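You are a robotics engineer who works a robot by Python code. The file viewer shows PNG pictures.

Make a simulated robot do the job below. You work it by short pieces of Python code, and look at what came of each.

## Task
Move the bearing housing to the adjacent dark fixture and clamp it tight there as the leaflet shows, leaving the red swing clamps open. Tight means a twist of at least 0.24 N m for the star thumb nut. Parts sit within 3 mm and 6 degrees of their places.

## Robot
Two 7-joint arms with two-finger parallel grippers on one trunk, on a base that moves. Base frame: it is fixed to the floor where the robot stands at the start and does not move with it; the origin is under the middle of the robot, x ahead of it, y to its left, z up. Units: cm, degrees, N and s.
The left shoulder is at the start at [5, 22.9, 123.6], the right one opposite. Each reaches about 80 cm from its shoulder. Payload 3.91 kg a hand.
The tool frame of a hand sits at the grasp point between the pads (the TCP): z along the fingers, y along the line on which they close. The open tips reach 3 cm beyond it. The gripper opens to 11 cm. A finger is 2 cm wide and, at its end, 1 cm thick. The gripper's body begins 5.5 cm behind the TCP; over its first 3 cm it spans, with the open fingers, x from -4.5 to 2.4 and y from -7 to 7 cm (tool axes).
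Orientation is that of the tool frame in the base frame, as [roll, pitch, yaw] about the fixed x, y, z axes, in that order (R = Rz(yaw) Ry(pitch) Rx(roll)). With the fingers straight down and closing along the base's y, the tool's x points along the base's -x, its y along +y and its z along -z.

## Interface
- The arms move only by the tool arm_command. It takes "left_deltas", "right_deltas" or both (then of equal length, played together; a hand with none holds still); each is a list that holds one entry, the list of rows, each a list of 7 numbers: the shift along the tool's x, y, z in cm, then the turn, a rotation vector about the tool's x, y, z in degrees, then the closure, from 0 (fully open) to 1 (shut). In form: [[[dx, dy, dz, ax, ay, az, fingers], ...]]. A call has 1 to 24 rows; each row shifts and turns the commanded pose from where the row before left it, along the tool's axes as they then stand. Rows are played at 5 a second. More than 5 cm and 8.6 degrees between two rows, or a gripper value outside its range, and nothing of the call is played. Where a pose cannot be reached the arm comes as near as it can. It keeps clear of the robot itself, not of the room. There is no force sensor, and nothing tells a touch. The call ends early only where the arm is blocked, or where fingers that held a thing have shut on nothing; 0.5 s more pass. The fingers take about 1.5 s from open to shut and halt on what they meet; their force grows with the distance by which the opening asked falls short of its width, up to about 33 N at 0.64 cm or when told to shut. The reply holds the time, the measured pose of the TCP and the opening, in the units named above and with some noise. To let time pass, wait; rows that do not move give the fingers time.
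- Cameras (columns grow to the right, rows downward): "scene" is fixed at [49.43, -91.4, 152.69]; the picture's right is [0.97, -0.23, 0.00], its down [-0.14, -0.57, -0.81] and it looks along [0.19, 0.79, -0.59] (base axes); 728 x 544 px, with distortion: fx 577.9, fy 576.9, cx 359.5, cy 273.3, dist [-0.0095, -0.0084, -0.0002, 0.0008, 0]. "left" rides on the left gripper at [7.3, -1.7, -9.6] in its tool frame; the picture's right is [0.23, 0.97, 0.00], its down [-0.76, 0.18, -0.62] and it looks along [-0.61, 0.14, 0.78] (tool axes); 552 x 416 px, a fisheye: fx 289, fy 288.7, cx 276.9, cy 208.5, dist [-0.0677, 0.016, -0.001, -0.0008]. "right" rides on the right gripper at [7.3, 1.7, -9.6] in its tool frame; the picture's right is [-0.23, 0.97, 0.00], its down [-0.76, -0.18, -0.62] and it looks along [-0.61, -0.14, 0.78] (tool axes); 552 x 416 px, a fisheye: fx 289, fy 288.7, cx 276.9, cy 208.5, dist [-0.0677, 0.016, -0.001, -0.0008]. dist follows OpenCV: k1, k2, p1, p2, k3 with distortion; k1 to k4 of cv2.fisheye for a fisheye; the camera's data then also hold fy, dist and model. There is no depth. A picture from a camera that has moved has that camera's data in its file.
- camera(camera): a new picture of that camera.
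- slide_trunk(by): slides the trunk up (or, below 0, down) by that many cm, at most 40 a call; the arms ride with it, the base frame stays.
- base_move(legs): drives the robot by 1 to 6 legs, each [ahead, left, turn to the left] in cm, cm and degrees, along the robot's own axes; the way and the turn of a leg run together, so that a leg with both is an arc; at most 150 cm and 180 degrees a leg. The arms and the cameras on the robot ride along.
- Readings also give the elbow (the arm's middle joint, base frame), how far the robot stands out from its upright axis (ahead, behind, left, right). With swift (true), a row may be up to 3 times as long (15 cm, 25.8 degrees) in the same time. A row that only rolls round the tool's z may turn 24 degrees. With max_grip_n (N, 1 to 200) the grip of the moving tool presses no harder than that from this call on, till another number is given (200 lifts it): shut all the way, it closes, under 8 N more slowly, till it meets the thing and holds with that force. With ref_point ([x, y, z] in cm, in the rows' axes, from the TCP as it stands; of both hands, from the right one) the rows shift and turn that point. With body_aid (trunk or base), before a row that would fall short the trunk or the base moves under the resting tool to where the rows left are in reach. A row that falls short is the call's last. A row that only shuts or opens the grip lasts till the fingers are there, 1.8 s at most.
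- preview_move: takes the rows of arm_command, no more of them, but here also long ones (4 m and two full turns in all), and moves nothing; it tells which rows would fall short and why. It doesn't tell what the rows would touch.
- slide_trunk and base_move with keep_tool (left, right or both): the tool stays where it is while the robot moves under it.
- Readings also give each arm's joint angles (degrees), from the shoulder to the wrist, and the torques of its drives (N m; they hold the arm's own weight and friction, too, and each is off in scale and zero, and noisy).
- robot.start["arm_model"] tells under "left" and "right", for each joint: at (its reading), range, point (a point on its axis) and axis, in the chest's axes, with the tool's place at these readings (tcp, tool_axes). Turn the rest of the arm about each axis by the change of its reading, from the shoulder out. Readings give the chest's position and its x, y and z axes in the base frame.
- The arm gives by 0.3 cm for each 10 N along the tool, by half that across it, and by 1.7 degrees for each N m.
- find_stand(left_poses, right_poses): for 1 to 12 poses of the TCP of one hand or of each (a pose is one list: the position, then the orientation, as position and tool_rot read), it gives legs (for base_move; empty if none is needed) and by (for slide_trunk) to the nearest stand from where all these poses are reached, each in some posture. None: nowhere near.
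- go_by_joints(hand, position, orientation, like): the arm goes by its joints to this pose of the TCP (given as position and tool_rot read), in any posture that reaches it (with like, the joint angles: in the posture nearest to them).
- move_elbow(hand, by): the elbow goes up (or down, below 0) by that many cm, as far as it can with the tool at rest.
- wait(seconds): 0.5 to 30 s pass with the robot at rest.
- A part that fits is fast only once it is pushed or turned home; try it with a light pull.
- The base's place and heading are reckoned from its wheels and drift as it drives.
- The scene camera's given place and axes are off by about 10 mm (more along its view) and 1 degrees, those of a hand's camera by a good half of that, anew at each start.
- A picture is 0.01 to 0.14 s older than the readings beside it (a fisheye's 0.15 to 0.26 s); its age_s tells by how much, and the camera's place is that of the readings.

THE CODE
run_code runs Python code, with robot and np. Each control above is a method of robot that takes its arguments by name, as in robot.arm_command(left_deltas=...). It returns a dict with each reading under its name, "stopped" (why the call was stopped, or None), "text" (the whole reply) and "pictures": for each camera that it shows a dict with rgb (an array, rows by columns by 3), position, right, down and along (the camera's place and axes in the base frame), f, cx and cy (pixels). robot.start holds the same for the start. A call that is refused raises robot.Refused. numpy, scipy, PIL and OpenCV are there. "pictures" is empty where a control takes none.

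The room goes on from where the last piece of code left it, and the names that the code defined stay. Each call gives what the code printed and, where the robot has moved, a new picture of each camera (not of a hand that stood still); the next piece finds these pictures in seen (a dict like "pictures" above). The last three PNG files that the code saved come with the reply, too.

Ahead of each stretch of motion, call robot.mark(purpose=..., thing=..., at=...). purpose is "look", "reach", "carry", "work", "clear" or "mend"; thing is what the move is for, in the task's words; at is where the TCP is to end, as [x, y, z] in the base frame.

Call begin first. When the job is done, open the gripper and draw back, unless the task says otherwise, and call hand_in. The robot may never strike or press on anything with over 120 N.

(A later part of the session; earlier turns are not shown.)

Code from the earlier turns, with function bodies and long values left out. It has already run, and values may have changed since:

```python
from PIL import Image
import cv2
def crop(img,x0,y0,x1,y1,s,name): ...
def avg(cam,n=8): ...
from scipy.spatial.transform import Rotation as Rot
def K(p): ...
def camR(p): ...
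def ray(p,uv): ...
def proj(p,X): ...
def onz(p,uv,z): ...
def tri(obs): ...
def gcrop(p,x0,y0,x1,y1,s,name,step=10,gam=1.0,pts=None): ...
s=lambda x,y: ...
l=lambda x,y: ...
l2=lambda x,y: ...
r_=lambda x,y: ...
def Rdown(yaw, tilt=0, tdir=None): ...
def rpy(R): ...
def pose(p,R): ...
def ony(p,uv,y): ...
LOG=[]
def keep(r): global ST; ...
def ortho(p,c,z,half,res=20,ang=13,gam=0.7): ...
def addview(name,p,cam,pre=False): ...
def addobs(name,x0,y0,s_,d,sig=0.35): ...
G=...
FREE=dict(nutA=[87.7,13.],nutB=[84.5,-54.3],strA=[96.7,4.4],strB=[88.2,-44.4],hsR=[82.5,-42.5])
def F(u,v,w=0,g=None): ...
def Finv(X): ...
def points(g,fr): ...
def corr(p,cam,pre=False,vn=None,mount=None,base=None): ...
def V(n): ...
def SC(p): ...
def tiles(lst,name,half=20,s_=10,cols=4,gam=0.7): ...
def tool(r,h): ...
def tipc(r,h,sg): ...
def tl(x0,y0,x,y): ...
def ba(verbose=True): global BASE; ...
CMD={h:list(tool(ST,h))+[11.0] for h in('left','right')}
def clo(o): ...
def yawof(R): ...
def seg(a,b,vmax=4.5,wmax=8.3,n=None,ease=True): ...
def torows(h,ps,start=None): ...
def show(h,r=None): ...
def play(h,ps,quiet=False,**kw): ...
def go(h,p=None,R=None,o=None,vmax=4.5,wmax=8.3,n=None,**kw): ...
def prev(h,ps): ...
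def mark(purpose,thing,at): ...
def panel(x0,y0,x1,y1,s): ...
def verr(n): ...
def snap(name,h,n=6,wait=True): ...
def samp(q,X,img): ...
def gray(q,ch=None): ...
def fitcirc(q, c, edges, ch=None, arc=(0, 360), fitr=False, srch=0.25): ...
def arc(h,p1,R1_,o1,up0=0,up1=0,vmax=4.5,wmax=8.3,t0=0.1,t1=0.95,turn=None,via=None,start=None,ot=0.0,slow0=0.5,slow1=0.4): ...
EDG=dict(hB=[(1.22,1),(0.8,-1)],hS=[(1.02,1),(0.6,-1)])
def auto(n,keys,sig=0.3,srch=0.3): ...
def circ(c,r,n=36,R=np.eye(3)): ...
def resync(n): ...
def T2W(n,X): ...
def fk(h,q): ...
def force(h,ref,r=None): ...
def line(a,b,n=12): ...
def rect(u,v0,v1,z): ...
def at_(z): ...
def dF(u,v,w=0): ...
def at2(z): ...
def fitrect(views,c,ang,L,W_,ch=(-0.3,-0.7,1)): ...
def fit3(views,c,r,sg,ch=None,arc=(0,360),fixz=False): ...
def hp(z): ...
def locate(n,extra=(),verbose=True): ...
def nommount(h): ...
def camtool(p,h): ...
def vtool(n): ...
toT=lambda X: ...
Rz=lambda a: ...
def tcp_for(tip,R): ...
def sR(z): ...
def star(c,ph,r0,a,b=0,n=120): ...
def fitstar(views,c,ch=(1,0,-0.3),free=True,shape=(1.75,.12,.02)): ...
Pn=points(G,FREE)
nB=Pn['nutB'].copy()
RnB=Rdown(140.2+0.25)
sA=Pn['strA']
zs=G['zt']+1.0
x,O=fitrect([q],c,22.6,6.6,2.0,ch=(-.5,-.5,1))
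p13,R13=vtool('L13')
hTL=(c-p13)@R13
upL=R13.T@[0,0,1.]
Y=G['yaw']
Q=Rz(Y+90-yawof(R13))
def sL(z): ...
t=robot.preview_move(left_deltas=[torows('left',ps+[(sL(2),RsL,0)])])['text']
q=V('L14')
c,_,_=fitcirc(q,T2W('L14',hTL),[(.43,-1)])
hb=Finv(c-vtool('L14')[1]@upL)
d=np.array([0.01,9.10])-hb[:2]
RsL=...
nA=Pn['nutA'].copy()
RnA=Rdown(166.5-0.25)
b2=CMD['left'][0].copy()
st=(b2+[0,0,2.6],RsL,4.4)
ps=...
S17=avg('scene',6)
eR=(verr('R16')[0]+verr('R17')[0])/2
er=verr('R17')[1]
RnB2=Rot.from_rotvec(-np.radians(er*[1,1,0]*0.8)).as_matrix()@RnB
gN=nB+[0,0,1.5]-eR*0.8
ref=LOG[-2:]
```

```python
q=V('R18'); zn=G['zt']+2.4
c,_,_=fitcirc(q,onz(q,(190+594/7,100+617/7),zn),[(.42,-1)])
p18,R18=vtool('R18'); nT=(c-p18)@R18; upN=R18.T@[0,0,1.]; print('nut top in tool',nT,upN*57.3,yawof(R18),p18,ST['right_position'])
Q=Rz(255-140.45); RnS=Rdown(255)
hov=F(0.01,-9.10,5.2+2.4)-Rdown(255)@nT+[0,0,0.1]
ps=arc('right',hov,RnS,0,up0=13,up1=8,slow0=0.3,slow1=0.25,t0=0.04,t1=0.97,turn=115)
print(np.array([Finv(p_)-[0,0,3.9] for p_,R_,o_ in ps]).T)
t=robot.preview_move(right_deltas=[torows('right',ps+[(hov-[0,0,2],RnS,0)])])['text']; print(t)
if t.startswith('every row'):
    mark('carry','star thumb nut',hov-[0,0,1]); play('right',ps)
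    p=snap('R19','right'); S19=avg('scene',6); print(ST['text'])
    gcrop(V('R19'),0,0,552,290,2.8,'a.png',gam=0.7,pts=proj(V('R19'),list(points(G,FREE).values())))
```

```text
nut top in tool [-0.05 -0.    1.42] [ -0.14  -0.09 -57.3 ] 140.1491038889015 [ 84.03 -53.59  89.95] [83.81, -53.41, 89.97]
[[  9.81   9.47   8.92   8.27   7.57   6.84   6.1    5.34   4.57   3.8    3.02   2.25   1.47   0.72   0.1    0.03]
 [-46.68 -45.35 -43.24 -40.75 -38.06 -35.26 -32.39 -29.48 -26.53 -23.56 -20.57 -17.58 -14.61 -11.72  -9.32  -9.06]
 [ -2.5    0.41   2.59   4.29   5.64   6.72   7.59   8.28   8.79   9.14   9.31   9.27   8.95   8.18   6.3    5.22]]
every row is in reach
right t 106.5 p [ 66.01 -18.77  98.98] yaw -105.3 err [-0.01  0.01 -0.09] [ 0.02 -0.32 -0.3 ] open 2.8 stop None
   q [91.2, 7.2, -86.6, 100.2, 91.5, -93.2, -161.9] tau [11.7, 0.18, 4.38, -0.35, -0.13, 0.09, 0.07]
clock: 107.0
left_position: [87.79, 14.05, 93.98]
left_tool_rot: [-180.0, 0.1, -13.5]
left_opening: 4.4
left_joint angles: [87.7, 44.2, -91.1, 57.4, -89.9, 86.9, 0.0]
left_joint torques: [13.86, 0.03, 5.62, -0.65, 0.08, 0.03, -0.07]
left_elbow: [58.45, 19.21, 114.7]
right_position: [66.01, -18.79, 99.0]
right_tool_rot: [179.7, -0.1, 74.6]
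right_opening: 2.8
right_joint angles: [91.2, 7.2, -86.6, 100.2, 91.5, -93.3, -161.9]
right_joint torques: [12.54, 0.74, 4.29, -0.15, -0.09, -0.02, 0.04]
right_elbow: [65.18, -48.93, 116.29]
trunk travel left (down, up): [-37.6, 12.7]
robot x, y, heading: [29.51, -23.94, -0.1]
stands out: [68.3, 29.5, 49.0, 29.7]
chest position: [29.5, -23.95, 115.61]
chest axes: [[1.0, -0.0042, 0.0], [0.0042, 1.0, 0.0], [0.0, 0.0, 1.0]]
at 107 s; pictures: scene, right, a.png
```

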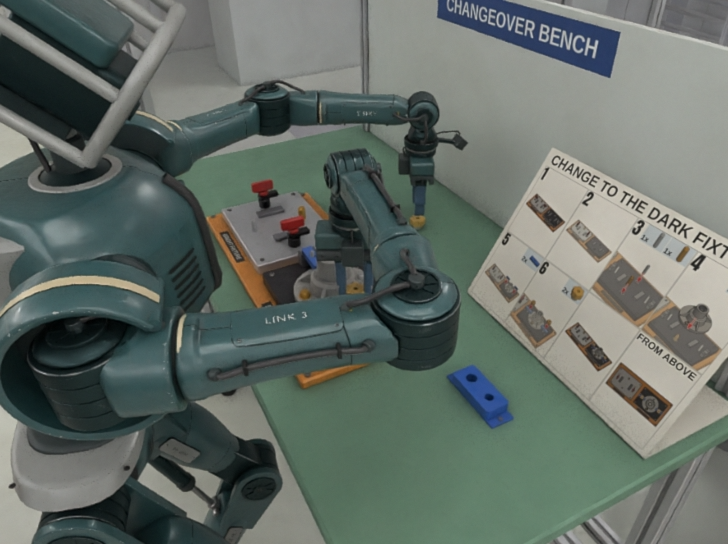

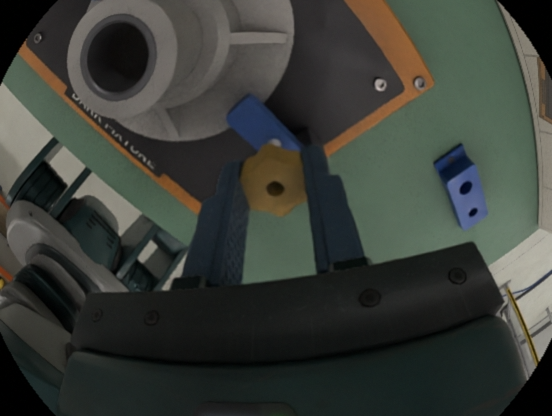

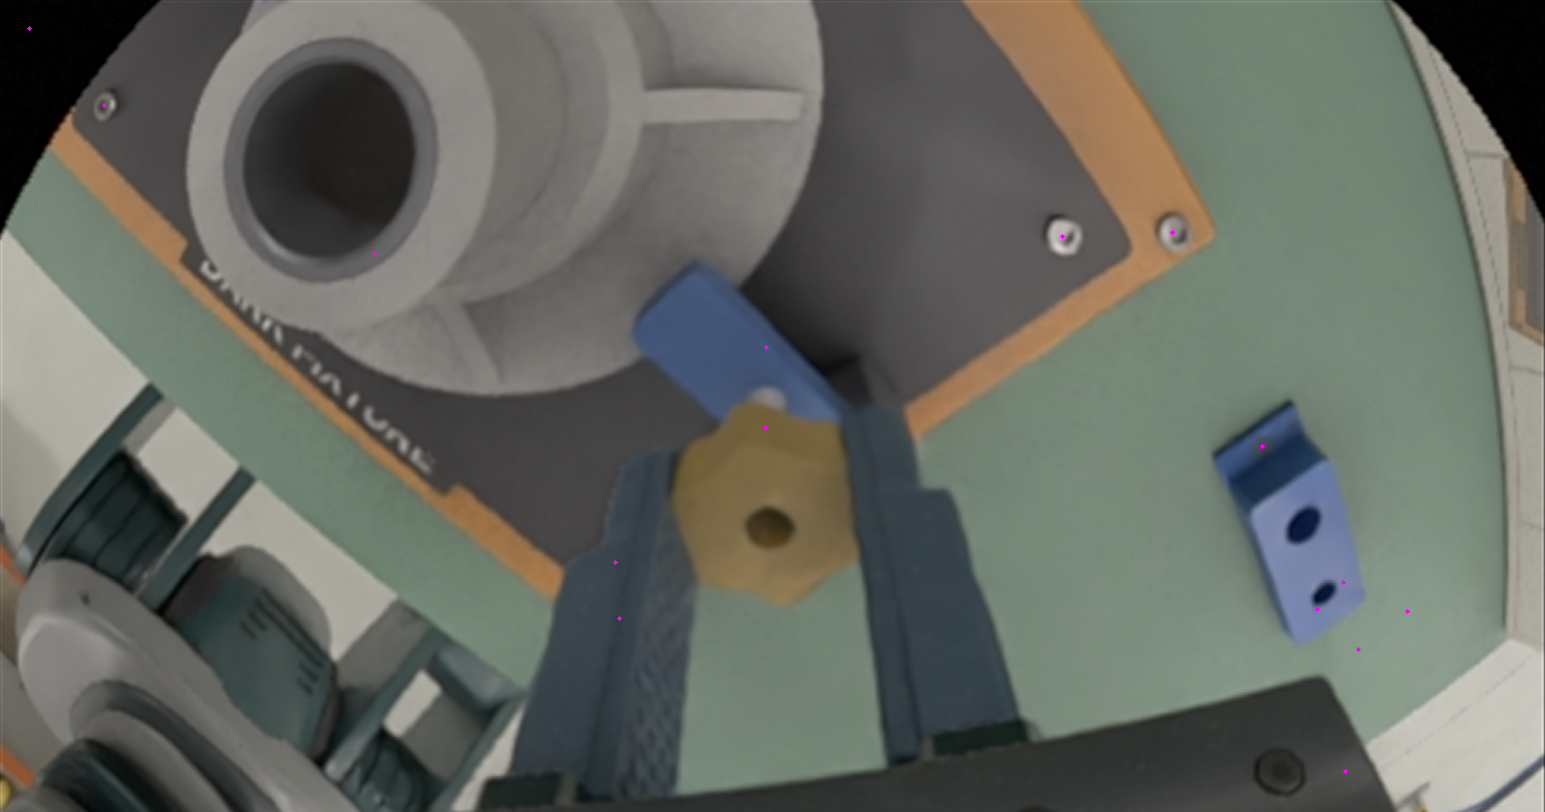

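```python
def boreobs(n):
    q=V(n); c=F(0,0,8.78); c2,_,_=fitcirc(q,c,[(1.46,-1),(2.6,0)]); return [(c,proj(q,c2)[0],1.0)]
auto('R19',['dNL','dFR','oFR']); addobs('R19',0,0,2.8,dict(hsL=(1263,446)),0.6); locate('R19',boreobs('R19')); q=V('R19')
c,_,_=fitcirc(q,T2W('R19',nT),[(.42,-1)]); nb=Finv(c-vtool('R19')[1]@upN*2.4); print('top',Finv(T2W('R19',nT)),Finv(c),'bottom',nb)
print('stud at strap',Finv(fitcirc(q,F(0,-9.1,3.0),[(.4,1)],ch=(1,0,0),arc=(75-70,75+70))[0]))
d=np.array([0.01,-9.10])-nb[:2]; print(d)
if np.linalg.norm(d)<0.35:
    ref=LOG[-2:]; bN=CMD['right'][0]+dF(*d)-[0,0,nb[2]]; RnS=CMD['right'][1]
    nz=lambda z:bN+[0,0,z]
    play('right',[(nz(z),RnS,0) for z in(4.9,4.5,4.2,3.95)]); f=force('right',ref); print(f,Finv(tool(ST,'right')[0])-[0,0,3.82]); z=3.95
    while f[2]>-3 and z>3.1:
        z-=0.25; play('right',[(nz(z),RnS,0)]); f=force('right',ref); print(z,f,Finv(tool(ST,'right')[0])-[0,0,3.82])
    p=snap('R20','right'); auto('R20',['dFR','oFR']); locate('R20',boreobs('R20')); print('nut bottom',Finv(T2W('R20',nT-upN*2.4)))
    tiles([(V(n),(275,175)) for n in('R19','R20')],'a.png',half=60,s_=6,cols=2,gam=.6)
```

```text
R19 vn [-0.06  0.02 -0.01 -0.07 -0.08 -0.13] {'dNL': [0.1, -0.1], 'dFR': [-0.5, -0.4], 'oFR': [0.6, 1.1], 'hsL': [-0.0, -0.4], 0: [-0.6, 0.0]}
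R19 seen-cmd [-0.02 -0.03  0.05] [ 0.03 -0.34 -0.31] fix [ 0.   -9.08  9.17] yaw-Y -118.33
top [-0.01 -9.12  7.75] [-0.02 -9.13  7.75] bottom [-0.   -9.13  5.35]
stud at strap [-0.09 -9.15  3.  ]
[0.01 0.03]
right t 108.0 p [ 65.95 -18.77  97.69] yaw -105.4 err [-0.07 -0.02  0.02] [-0.05 -0.19 -0.4 ] open 2.84 stop None
   q [89.8, 7.1, -87.8, 100.2, 90.0, -92.2, -161.9] tau [11.36, 1.21, 4.11, -0.11, -0.48, 0.03, 0.04]
[ 1.33  0.08 -1.23] [-0.03 -9.03  3.92]
right t 108.4 p [ 65.95 -18.78  97.69] yaw -105.4 err [-0.07 -0.03  0.27] [ 0.04 -0.22 -0.4 ] open 2.84 stop None
   q [89.7, 7.1, -87.8, 100.2, 89.9, -92.1, -161.9] tau [10.36, 0.63, 3.02, -0.84, -0.62, -0.1, -0.01]
3.7 [ 2.2  -0.34 -4.54] [-0.03 -9.04  3.92]
R20 vn [-0.02  0.05  0.01  0.04  0.05  0.04] {'dFR': [0.6, 0.3], 'oFR': [-0.8, -0.3], 0: [-0.5, -0.0]}
R20 seen-cmd [-0.07  0.01  0.21] [ 0.05 -0.06 -0.15] fix [-0.02 -9.    7.68] yaw-Y -118.17
nut bottom [-0.03 -9.03  3.86]
at 109 s; pictures: scene, right, a.png
```

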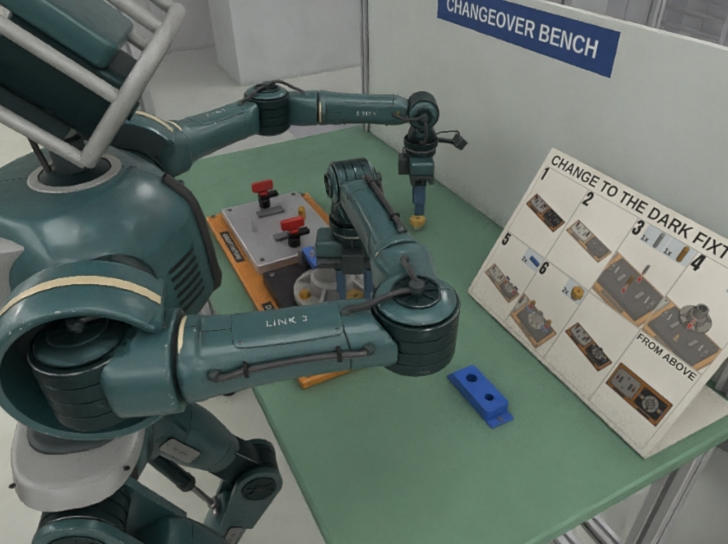

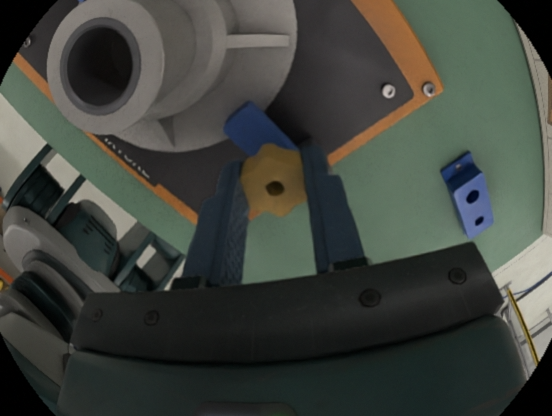

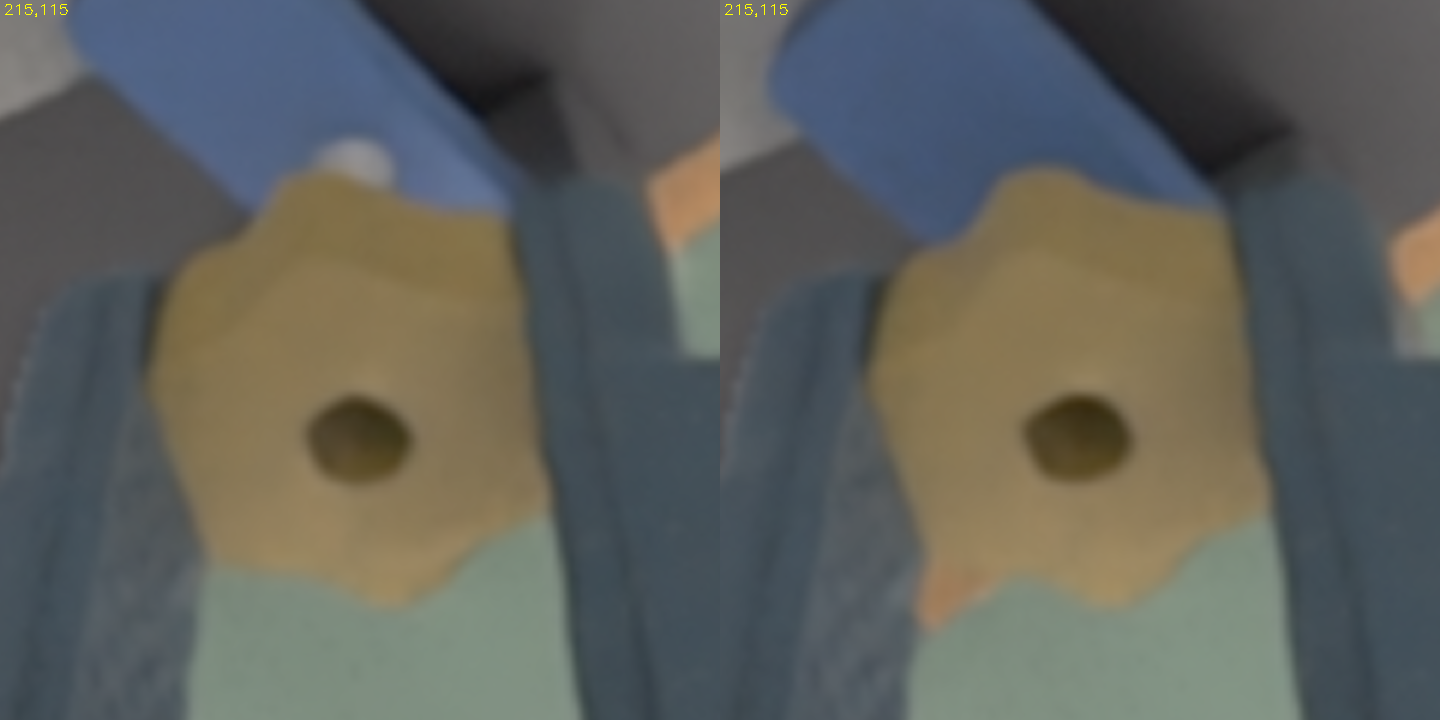

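```python
def roll(h,ang,wmax=22,o=None,start=None):
    p,R,o0=start or CMD[h]; o=o0 if o is None else o; n=int(np.ceil(abs(ang)/wmax+1)); w=np.ones(n)
    if n>2: w[0]=w[-1]=0.5
    return [(p,R@Rz(ang*t),o) for t in np.cumsum(w)/w.sum()]   # + = clockwise from above
def brief(h,ref,off):
    r=ST; p,R=tool(r,h); e=np.degrees(Rot.from_matrix(R@CMD[h][1].T).as_rotvec())
    print('t %.1f nutbottom'%r['clock'],Finv(p)-[0,0,off],'cmdz %.2f'%(Finv(CMD[h][0])[2]-off),'lag %.2f'%e[2],'q7',r[h+'_joint angles'][6],'tau7',r[h+'_joint torques'][6],'open',r[h+'_opening'],'F',force(h,ref),r['stopped'])
mark('work','star thumb nut',nz(3.0))
st=(CMD['right'][0]+[-0.04,-0.02,-0.05],RnS,0)
play('right',[st]+roll('right',110,12,start=st),quiet=True); brief('right',ref,3.82)
if abs(ST['right_joint torques'][6])<0.3:
    play('right',roll('right',215,16),quiet=True); brief('right',ref,3.82)
p=snap('R21','right'); brief('right',ref,3.82)
gcrop(V('R21'),0,0,552,290,2.8,'a.png',gam=0.7,pts=proj(V('R21'),list(points(G,FREE).values())))
```

```text
t 111.7 nutbottom [-0.   -9.13  3.82] cmdz 3.60 lag -0.00 q7 -52.3 tau7 0.08 open 2.84 F [ 0.78 -0.09 -5.3 ] None
t 115.0 nutbottom [-0.1  -8.92  3.81] cmdz 3.60 lag -0.10 q7 163.0 tau7 0.05 open 2.84 F [ 1.21 -2.35 -2.65] None
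t 115.5 nutbottom [-0.1  -8.93  3.81] cmdz 3.60 lag -0.10 q7 163.0 tau7 0.04 open 2.84 F [ 0.95 -2.62 -2.31] None
at 115 s; pictures: scene, right, a.png
```

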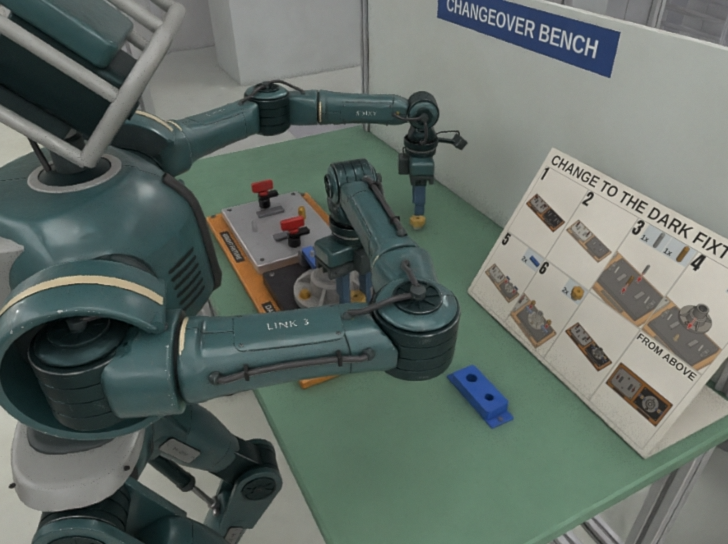

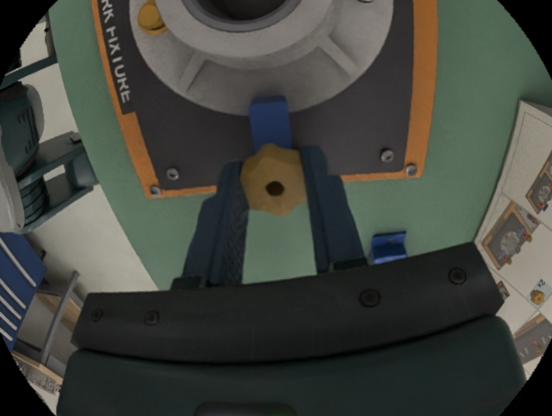

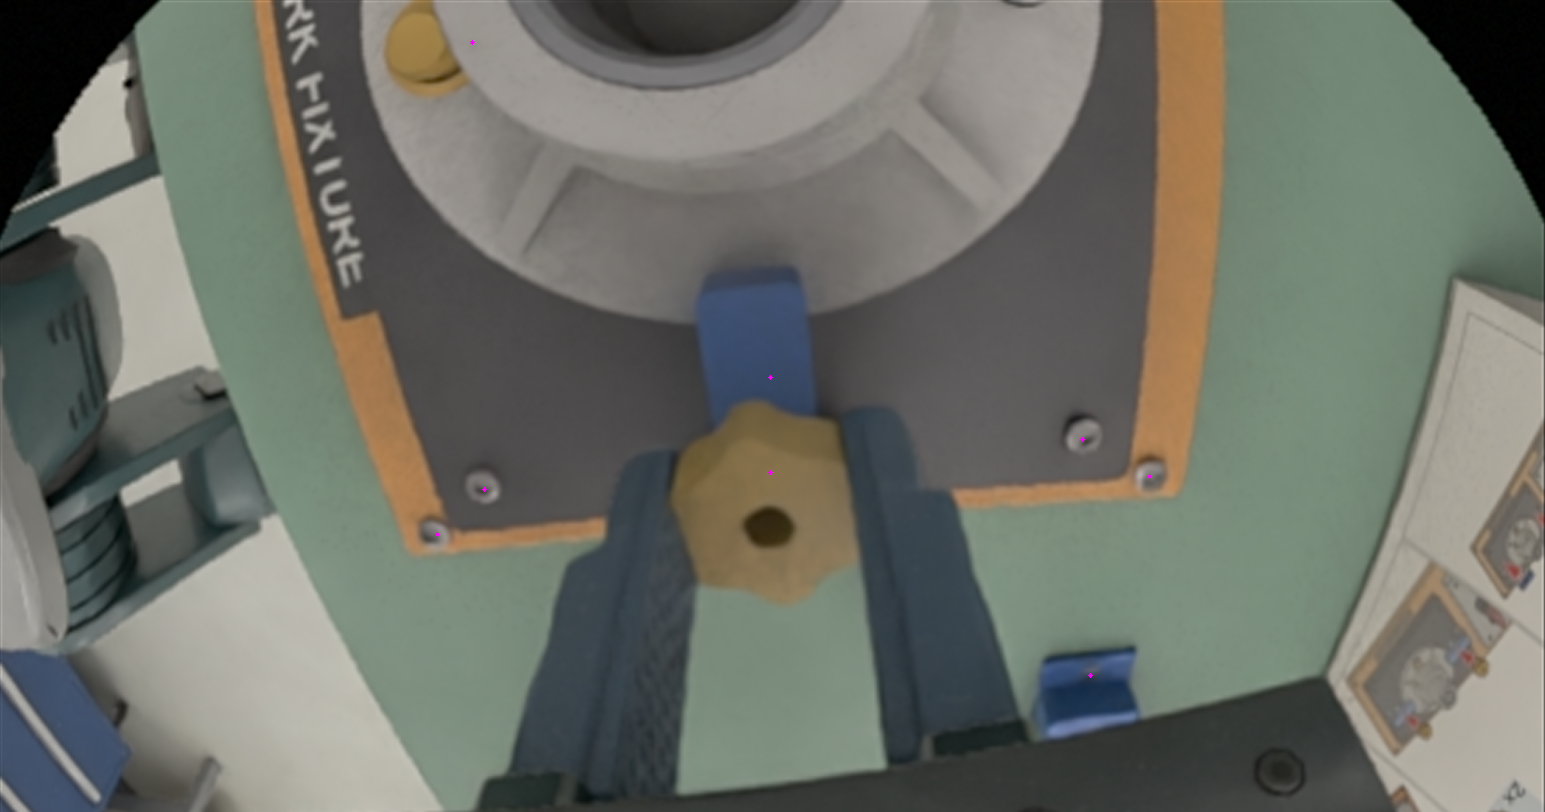

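```python
auto('R21',['dNR','dFR','oNR','oFR']); locate('R21'); print('nut bottom',Finv(T2W('R21',nT-upN*2.4)))
c0=CMD['right'][0].copy()
play('right',[(c0+[0,0.04,0.45],CMD['right'][1],0)],quiet=True); brief('right',ref,3.82)
```

```text
R21 vn [ 0.04 -0.16 -0.15 -0.06  0.01  0.07] {'dNR': [-0.4, -0.4], 'dFR': [0.2, -0.2], 'oNR': [0.9, 0.7], 'oFR': [-0.5, 0.2]}
R21 seen-cmd [ 0.03 -0.09  0.01] [ 0.08  0.09 -0.11] fix [ 0.01 -9.13  7.43] yaw-Y -83.13
nut bottom [ 0.01 -9.17  3.61]
t 115.9 nutbottom [-0.1  -8.92  3.81] cmdz 4.05 lag -0.10 q7 163.1 tau7 0.07 open 2.84 F [ 0.99 -3.16  4.49] None
at 116 s; pictures: scene
```

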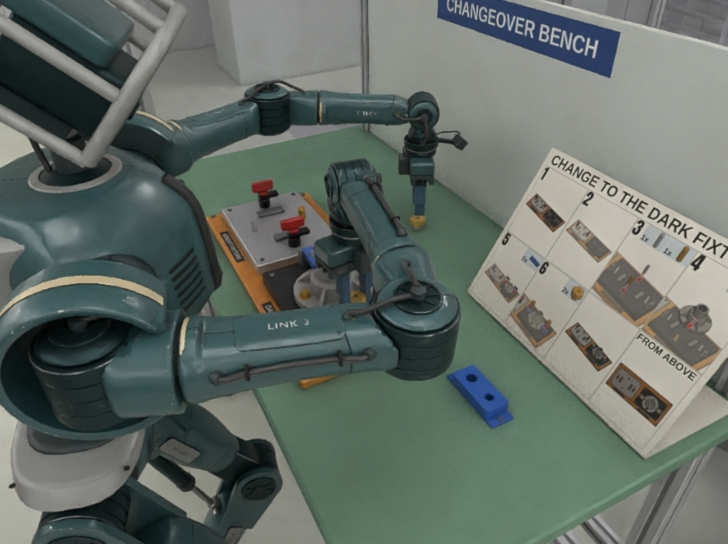

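```python
def rewind(h,p,ang=300,o=4.5,grip=15):
    c=CMD[h]; a=(c[0],c[1],o); b_=(np.array(p),c[1],o)
    ps=[a,b_]+roll(h,-ang,23.5,start=b_); ps.append((ps[-1][0],ps[-1][1],0))
    return play(h,ps,quiet=True,max_grip_n=grip)
def nutz(n,v,keys,zguess):
    auto(n,keys); locate(n,verbose=False); q=V(n)
    c,_,_=fitcirc(q,F(0.01,v,zguess+2.4),[(.42,-1)],srch=0.35); d=c-q['position']; d/=np.linalg.norm(d); a=F(0.01,v,0)
    t=((a-q['position'])[:2]@d[:2])/(d[:2]@d[:2]); X=q['position']+t*d; p,R=vtool(n)
    print(n,'nut bottom by axis',Finv(X)-[0,0,2.4],'tcp',Finv(p),'top in tool',(X-p)@R); return Finv(X)[2]-2.4
KR=['dNR','dFR','oNR','oFR']
nutz('R20',-9.11,['dFR','oFR'],3.9); nutz('R21',-9.11,KR,3.7)
play('right',[(c0+[0,0.04,0.1],CMD['right'][1],0)],quiet=True)
rewind('right',c0+[0,0.04,-0.05]); brief('right',ref,3.82)
p=snap('R22','right',wait=False); nutz('R22',-9.11,['dFR','oFR'],3.7)
gcrop(V('R22'),0,0,552,290,2.8,'a.png',gam=0.7,pts=proj(V('R22'),list(points(G,FREE).values())))
```

```text
R20 nut bottom by axis [-0.   -9.1   3.72] tcp [ 0.02 -9.08  7.53] top in tool [-0.03 -0.    1.41]
R21 nut bottom by axis [ 0.   -9.11  3.71] tcp [ 0.01 -9.13  7.43] top in tool [0.02 0.   1.32]
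t 121.5 nutbottom [-0.1  -8.97  3.53] cmdz 3.55 lag -0.00 q7 -137.2 tau7 -0.03 open 2.85 F [ 1.53 -0.5  -0.03] None
R22 nut bottom by axis [-0.03 -9.02  3.95] tcp [-0.   -9.03  7.49] top in tool [-0.02 -0.02  1.14]
at 122 s; pictures: scene, right, a.png
```

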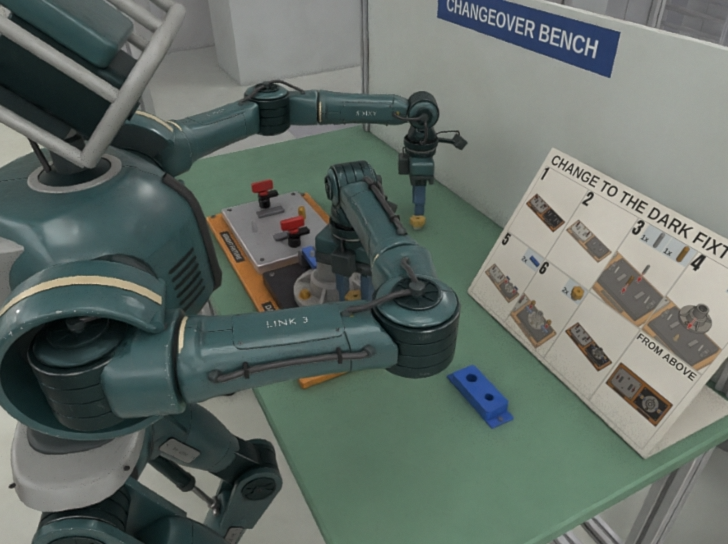

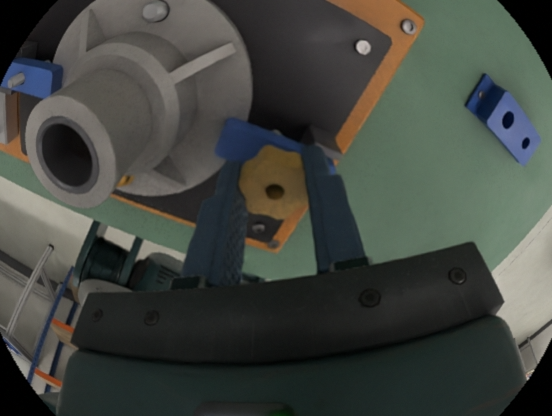

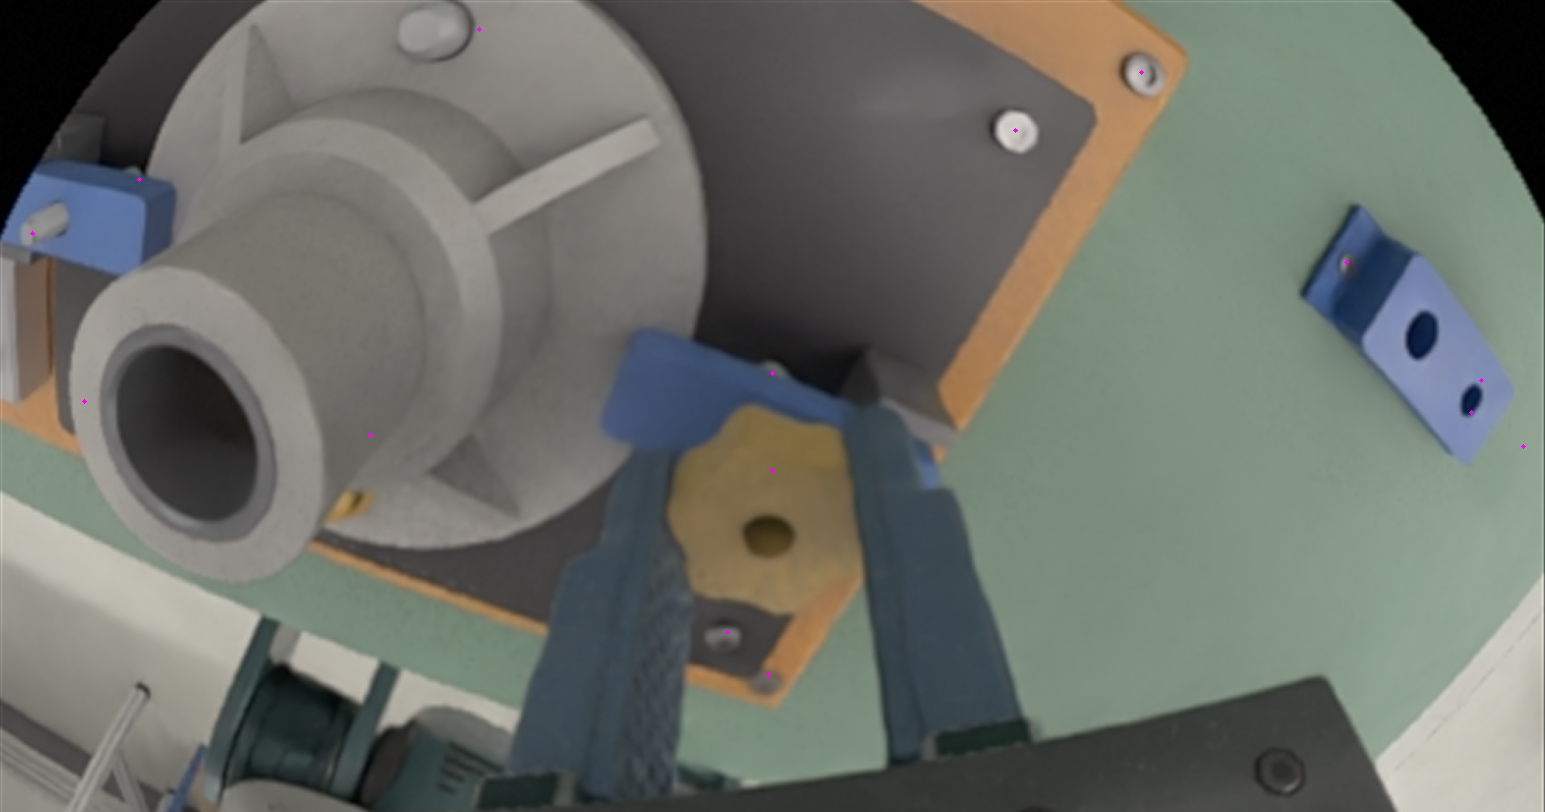

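```python
EDG['hsL']=[(0.33,0)]
def nutz(n,v,keys,zguess,bore=True):
    auto(n,keys); locate(n,verbose=False); locate(n,[(a,b_,0.5) for a,b_,_ in boreobs(n)] if bore else (),verbose=False); q=V(n)
    c,_,_=fitcirc(q,F(0.01,v,zguess+2.4),[(.42,-1)],srch=0.35); d=c-q['position']; d/=np.linalg.norm(d); a=F(0.01,v,0)
    t=((a-q['position'])[:2]@d[:2])/(d[:2]@d[:2]); X=q['position']+t*d; p,R=vtool(n)
    print(n,'nut bottom by axis',Finv(X)-[0,0,2.4],'tcp',Finv(p),'top in tool',(X-p)@R); return Finv(X)[2]-2.4
K2=['dFR','oFR','dNR']
zz=nutz('R22',-9.11,K2,3.8)
play('right',roll('right',300,22),quiet=True); brief('right',ref,3.55)
c0=CMD['right'][0].copy()
rewind('right',c0+[-0.02,0,-0.1]); brief('right',ref,3.55)
p=snap('R23','right',wait=False); zz=nutz('R23',-9.11,K2,zz-0.1)
tiles([(V(n),(275,175)) for n in('R22','R23')],'a.png',half=70,s_=5,cols=2,gam=.6)
```

```text
R22 nut bottom by axis [-0.01 -9.07  3.75] tcp [-0.01 -9.09  7.24] top in tool [ 0.02 -0.01  1.09]
t 125.0 nutbottom [-0.02 -8.98  3.69] cmdz 3.82 lag -0.30 q7 163.3 tau7 0.06 open 2.85 F [ 2.3  -0.31  2.08] None
t 130.1 nutbottom [ 0.   -8.99  3.68] cmdz 3.72 lag -0.20 q7 -136.9 tau7 0.07 open 2.85 F [ 0.1  -0.52 -0.18] None
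R23 nut bottom by axis [-0.01 -9.07  3.65] tcp [-0.02 -9.08  7.15] top in tool [ 0.01 -0.01  1.1 ]
at 130 s; pictures: scene, a.png
```

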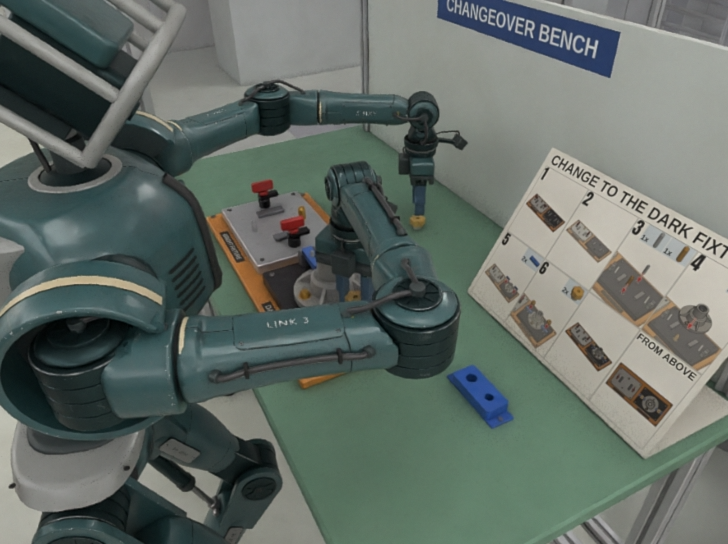

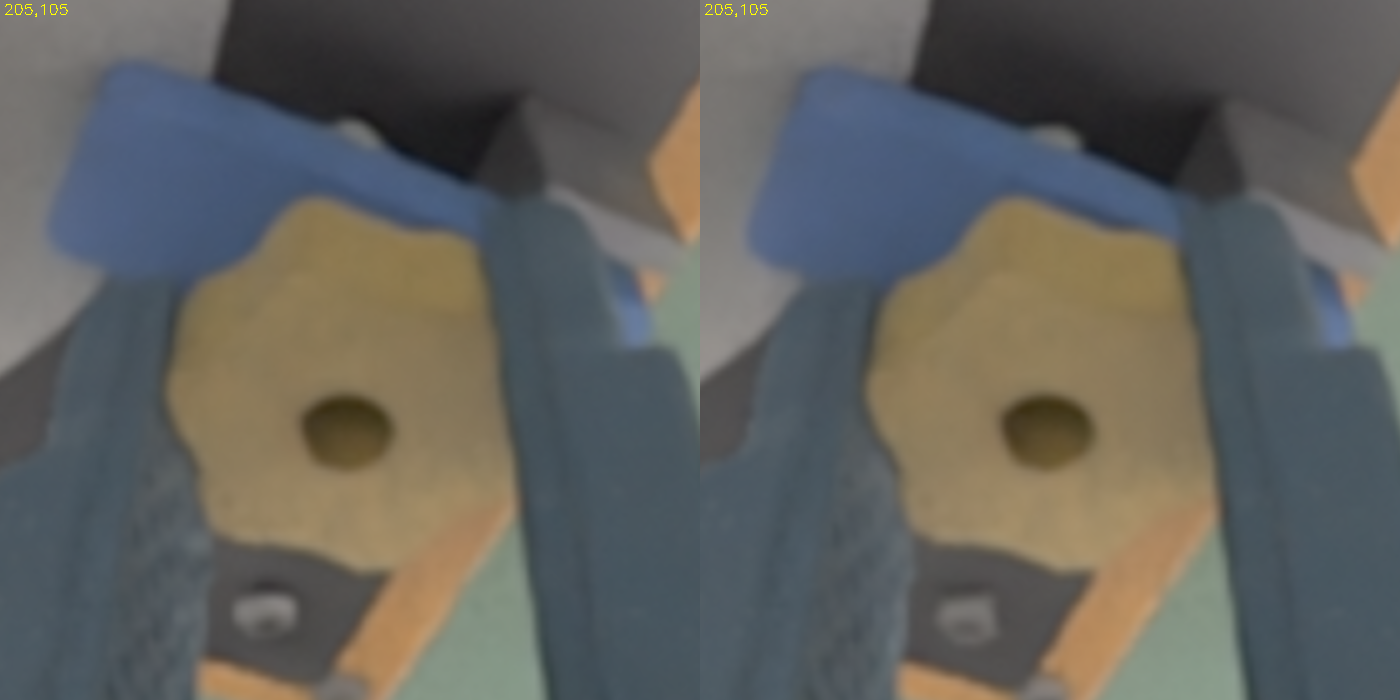

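```python
def free(h): return abs(ST[h+'_joint torques'][6]-(0.04 if h=='right' else -0.05))<0.14 and ST[h+'_opening']<2.95 and not ST['stopped']
cnt=24
for i in range(4):
    play('right',roll('right',300,23.5),quiet=True); brief('right',ref,3.55)
    if not free('right'): break
    rewind('right',CMD['right'][0]+[0,0,-0.104]); brief('right',ref,3.55)
    snap(f'R{cnt}','right',wait=False,n=4); zz=nutz(f'R{cnt}',-9.11,K2,zz-0.1); cnt+=1
    if not free('right') or zz<3.17: break
```

```text
t 134.1 nutbottom [-0.09 -9.04  3.47] cmdz 3.72 lag -0.40 q7 163.3 tau7 0.01 open 2.85 F [-0.25 -2.2   4.75] None
t 140.0 nutbottom [-0.07 -9.08  3.78] cmdz 3.62 lag -0.10 q7 -136.9 tau7 -0.02 open 2.84 F [ 0.2   0.24 -2.84] None
R24 nut bottom by axis [-0.01 -9.06  3.54] tcp [-0.06 -9.1   7.14] top in tool [ 0.06 -0.01  1.2 ]
t 143.2 nutbottom [-0.12 -9.05  3.51] cmdz 3.62 lag -0.10 q7 163.0 tau7 0.08 open 2.85 F [ 0.09 -0.04 -0.14] None
t 148.2 nutbottom [-0.22 -9.17  3.39] cmdz 3.51 lag 0.00 q7 -137.1 tau7 0.02 open 2.85 F [-0.07 -0.41 -0.  ] None
R25 nut bottom by axis [-0.01 -9.06  3.46] tcp [-0.07 -9.12  6.95] top in tool [ 0.07 -0.01  1.09]
t 151.6 nutbottom [-0.02 -9.18  3.4 ] cmdz 3.51 lag -0.00 q7 162.8 tau7 0.1 open 3.06 F [-0.21  0.85 -0.24] None
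at 152 s; pictures: scene, right
```

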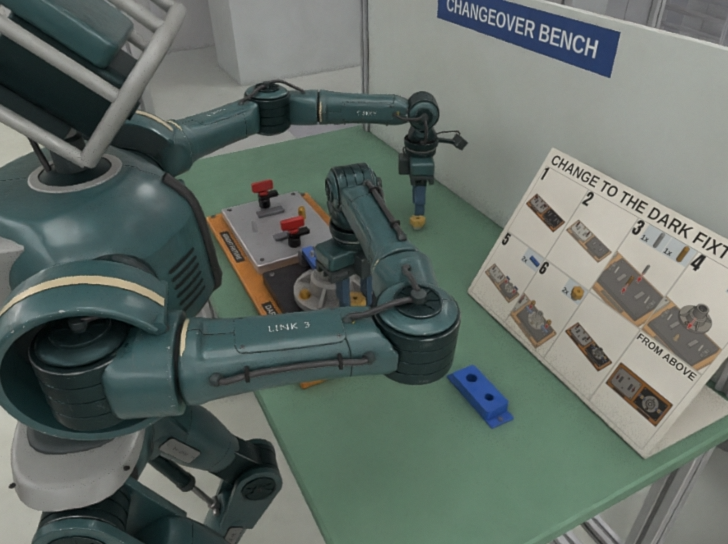

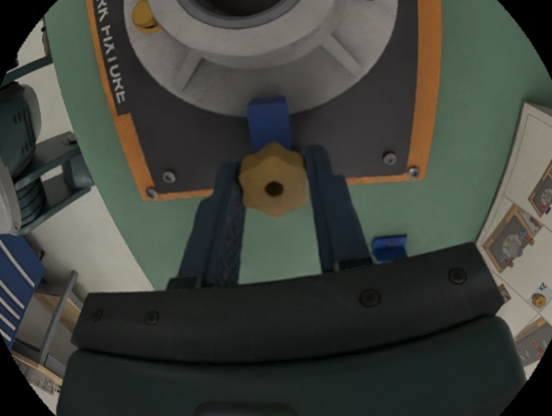

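```python
snap('R26','right'); brief('right',ref,3.55); zz2=nutz('R26',-9.11,KR,3.4,bore=False)
nutz('R21',-9.11,KR,3.7,bore=False)
lst=[]
for n,z in(('R21',3.71),('R22',3.75),('R23',3.65),('R24',3.54),('R25',3.46),('R26',zz2)):
    q=V(n); c,_,_=fitcirc(q,F(0.01,-9.11,z+2.4),[(.42,-1)]); x,O=fitstar([q],c,free=False,shape=(1.56,.125,0)); yw=yawof(vtool(n)[1]); print(n,x,yw,(x[2]-yw+30)%60-30); lst.append((q,(275,175),proj(q,O[::2]),n))
tiles(lst,'a.png',half=55,s_=5,cols=3,gam=.6)
snap('L17','left',wait=False); gcrop(V('L17'),460,220,552,380,8,'b.png',gam=.7)
print(LOG[-2]['text'])
```

```text
t 152.1 nutbottom [-0.02 -9.18  3.4 ] cmdz 3.51 lag -0.10 q7 162.9 tau7 -0.04 open 3.07 F [-0.58 -0.1   0.18] None
R26 nut bottom by axis [-0.01 -9.11  3.31] tcp [ 0.01 -9.27  6.8 ] top in tool [0.16 0.   1.1 ]
R21 nut bottom by axis [ 0.   -9.11  3.71] tcp [ 0.   -9.14  7.43] top in tool [0.02 0.   1.32]
R21 [-0.05 -0.01 48.95] -70.12057651652717 -0.9245324558899881
R22 [-0.    0.02 48.15] -129.89103289250818 -1.955729946724034
R23 [-0.01  0.01 47.88] -130.2225369442382 -1.894136223939114
R24 [-0.01  0.01 47.71] -130.034689857485 -2.254409049973276
R25 [-0.    0.01 47.83] -129.9617569204189 -2.2067012926007123
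R26 [ 0.03  0.01 42.99] -70.02164601319906 -6.985469455731334
clock: 151.6
left_position: [87.88, 14.03, 93.96]
left_tool_rot: [-180.0, 0.1, -13.5]
left_opening: 4.4
left_joint angles: [88.0, 44.2, -91.7, 57.4, -89.5, 86.7, -0.1]
left_joint torques: [14.38, 0.17, 5.38, -0.49, 0.09, 0.04, -0.13]
left_elbow: [58.34, 19.2, 114.96]
right_position: [65.99, -18.91, 96.9]
right_tool_rot: [179.9, 0.0, 110.0]
right_opening: 3.06
right_joint angles: [87.6, 7.3, -87.1, 100.5, 88.0, -93.0, 162.8]
right_joint torques: [12.07, 0.47, 4.39, 0.4, -0.15, 0.23, 0.1]
right_elbow: [65.32, -48.9, 114.35]
right joints allow a turn about the tool's z of: [10.0, -330.0]
trunk travel left (down, up): [-37.6, 12.7]
robot x, y, heading: [29.52, -23.95, -0.1]
stands out: [68.3, 29.5, 49.0, 29.7]
chest position: [29.42, -23.92, 115.57]
chest axes: [[1.0, -0.0043, 0.0], [0.0043, 1.0, 0.0001], [0.0, -0.0001, 1.0]]
at 152 s; pictures: scene, a.png, b.png
```

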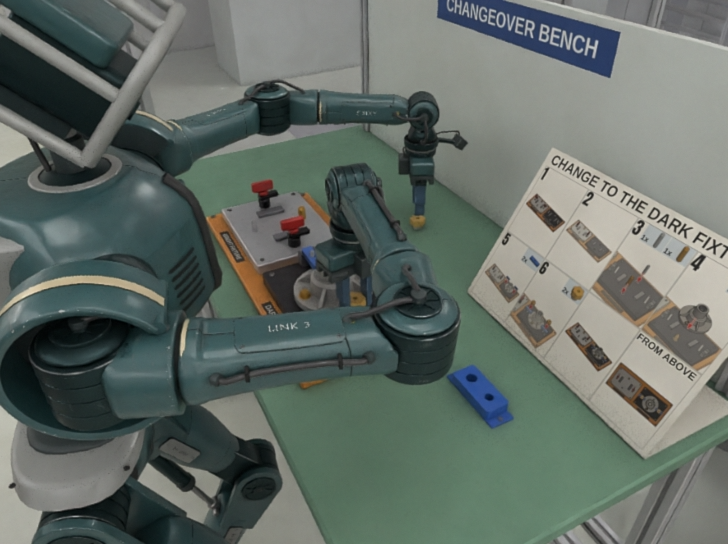

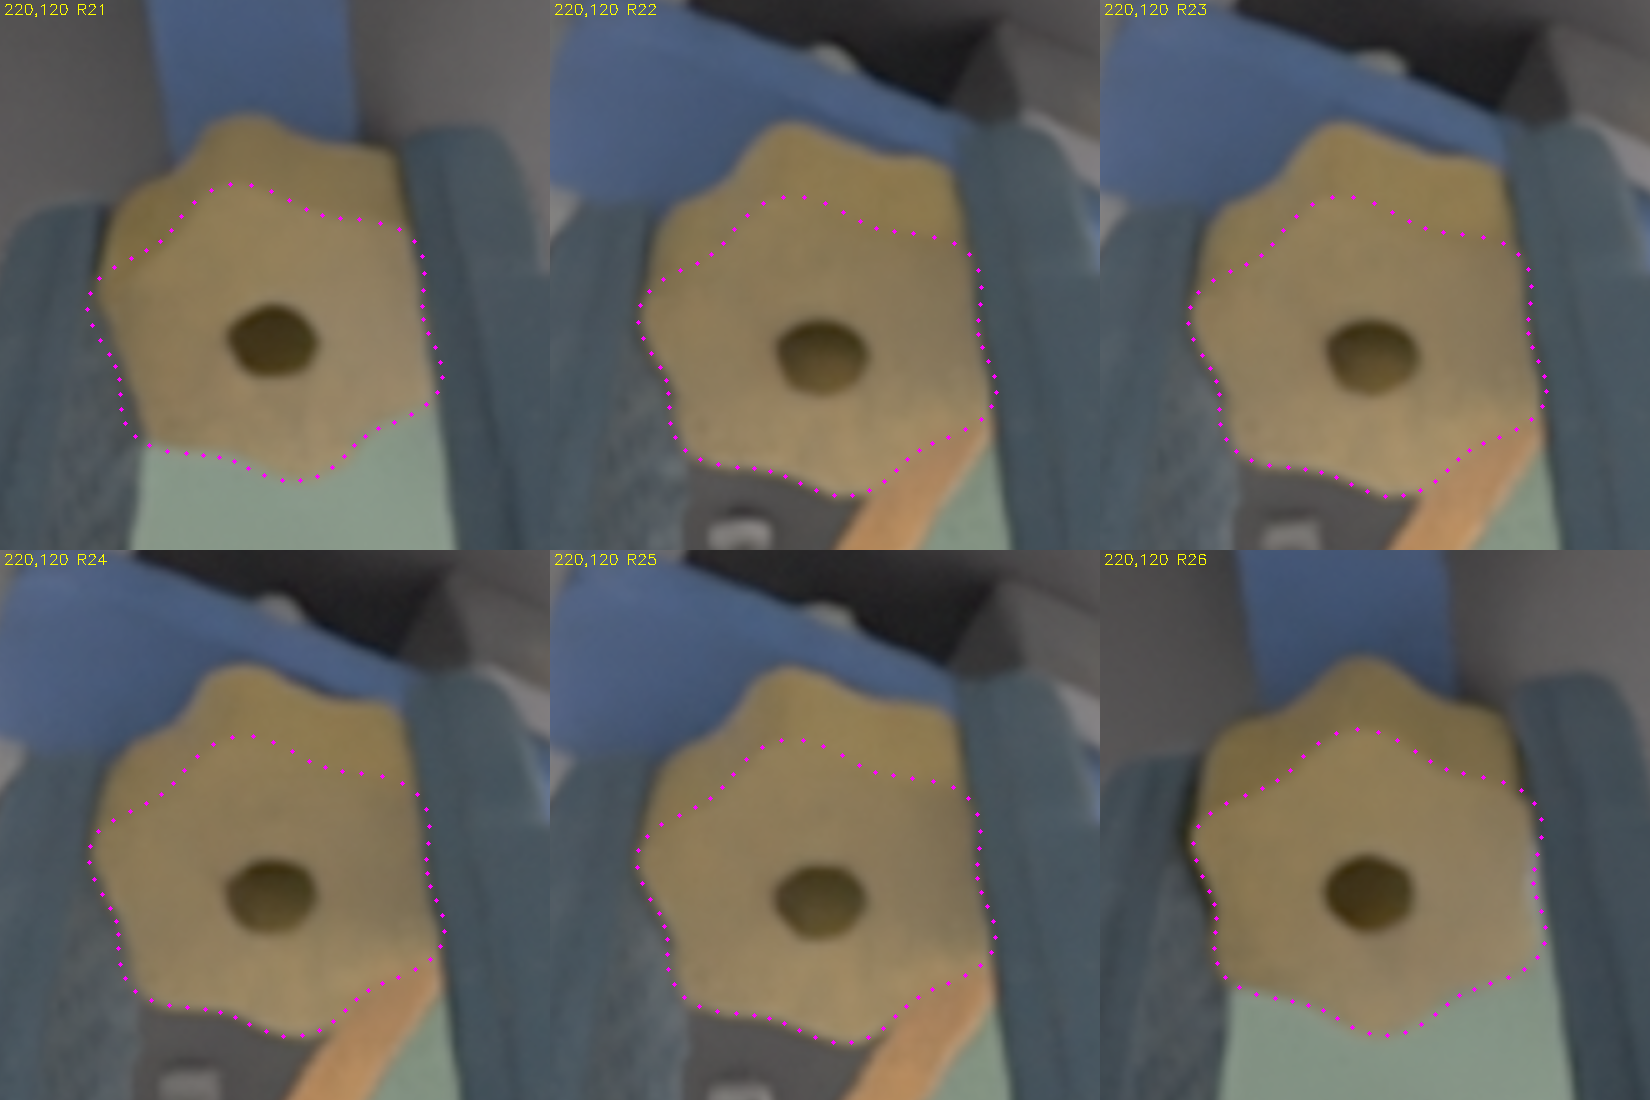

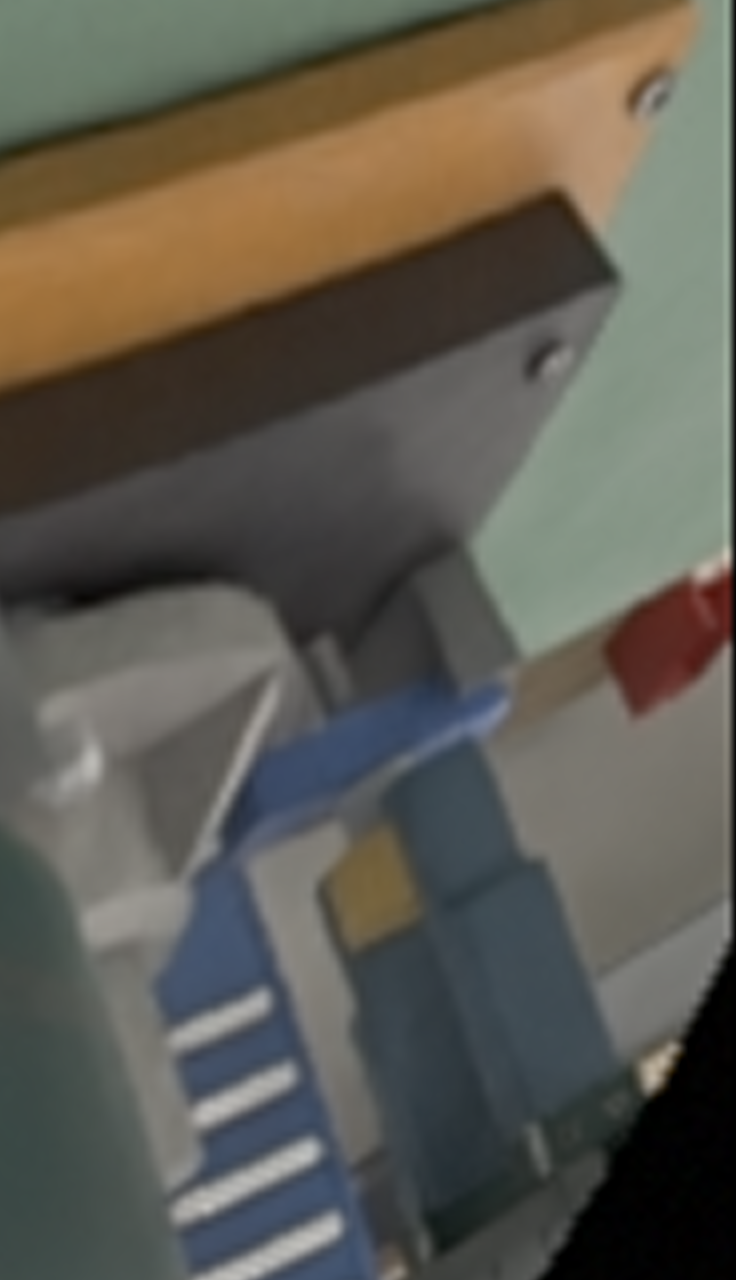

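```python
snap('L17','left',wait=False,n=16); auto('L17',['nutA','dFR','oFR']); locate('L17'); q=V('L17')
def sideview(q,c,half=(5,3.5),res=120,gam=.6):
    d=c-q['position']; d[2]=0; d/=np.linalg.norm(d); e=np.array([d[1],-d[0],0]); n=int(2*half[0]*res),int(2*half[1]*res)
    jj,ii=np.meshgrid(np.arange(n[0]),np.arange(n[1])); X=c+((jj-n[0]/2)/res)[...,None]*e-((ii-n[1]/2)/res)[...,None]*np.array([0,0,1.])
    uv=proj(q,X.reshape(-1,3)).reshape(n[1],n[0],2).astype(np.float32); o=cv2.remap(np.asarray(q['rgb'],np.float32),uv[...,0],uv[...,1],cv2.INTER_CUBIC)
    o=np.ascontiguousarray((255*(np.clip(o,0,255)/255)**gam).astype(np.uint8))
    def put(P_,col=(255,0,255)):
        for P1 in P_:
            r=P1-q['position']; t=((c-q['position'])@d)/(r@d); Z=q['position']+t*r-c; cv2.circle(o,(int(n[0]/2+Z@e*res),int(n[1]/2-Z[2]*res)),2,col,-1)
    return o,put
o,put=sideview(q,F(0,-9.1,3.5))
put(rect(1,-12.4,-5.8,3.0)[::2],(255,255,0)); put(line(F(1,-12.4,2),F(1,-5.8,2)),(255,255,0)); put(circ(F(0,-9.1,3.0),1.0,20)); put(circ(F(0,-9.1,4.0),1.65,30)); put(circ(F(0,-9.1,5.4),1.65,30))
Image.fromarray(o).save('a.png')
o,put=sideview(V('L15'),nA-[0,0,1.2],half=(3,2.5)); put(circ(nA-[0,0,2.4],1.0,20)); put(circ(nA-[0,0,1.4],1.65,30)); put(circ(nA,1.65,30)); Image.fromarray(o).save('b.png')
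```

```text
L17 vn [-0.1   0.01  0.06 -0.04  0.   -0.1 ] {'nutA': [0.0, -0.0], 'dFR': [-0.9, 0.3], 'oFR': [0.6, -0.2]}
L17 seen-cmd [0.06 0.21 0.06] [-0.02  0.1   0.1 ] fix [28.71 18.01  4.05] yaw-Y 153.33
at 152 s; pictures: a.png, b.png
```

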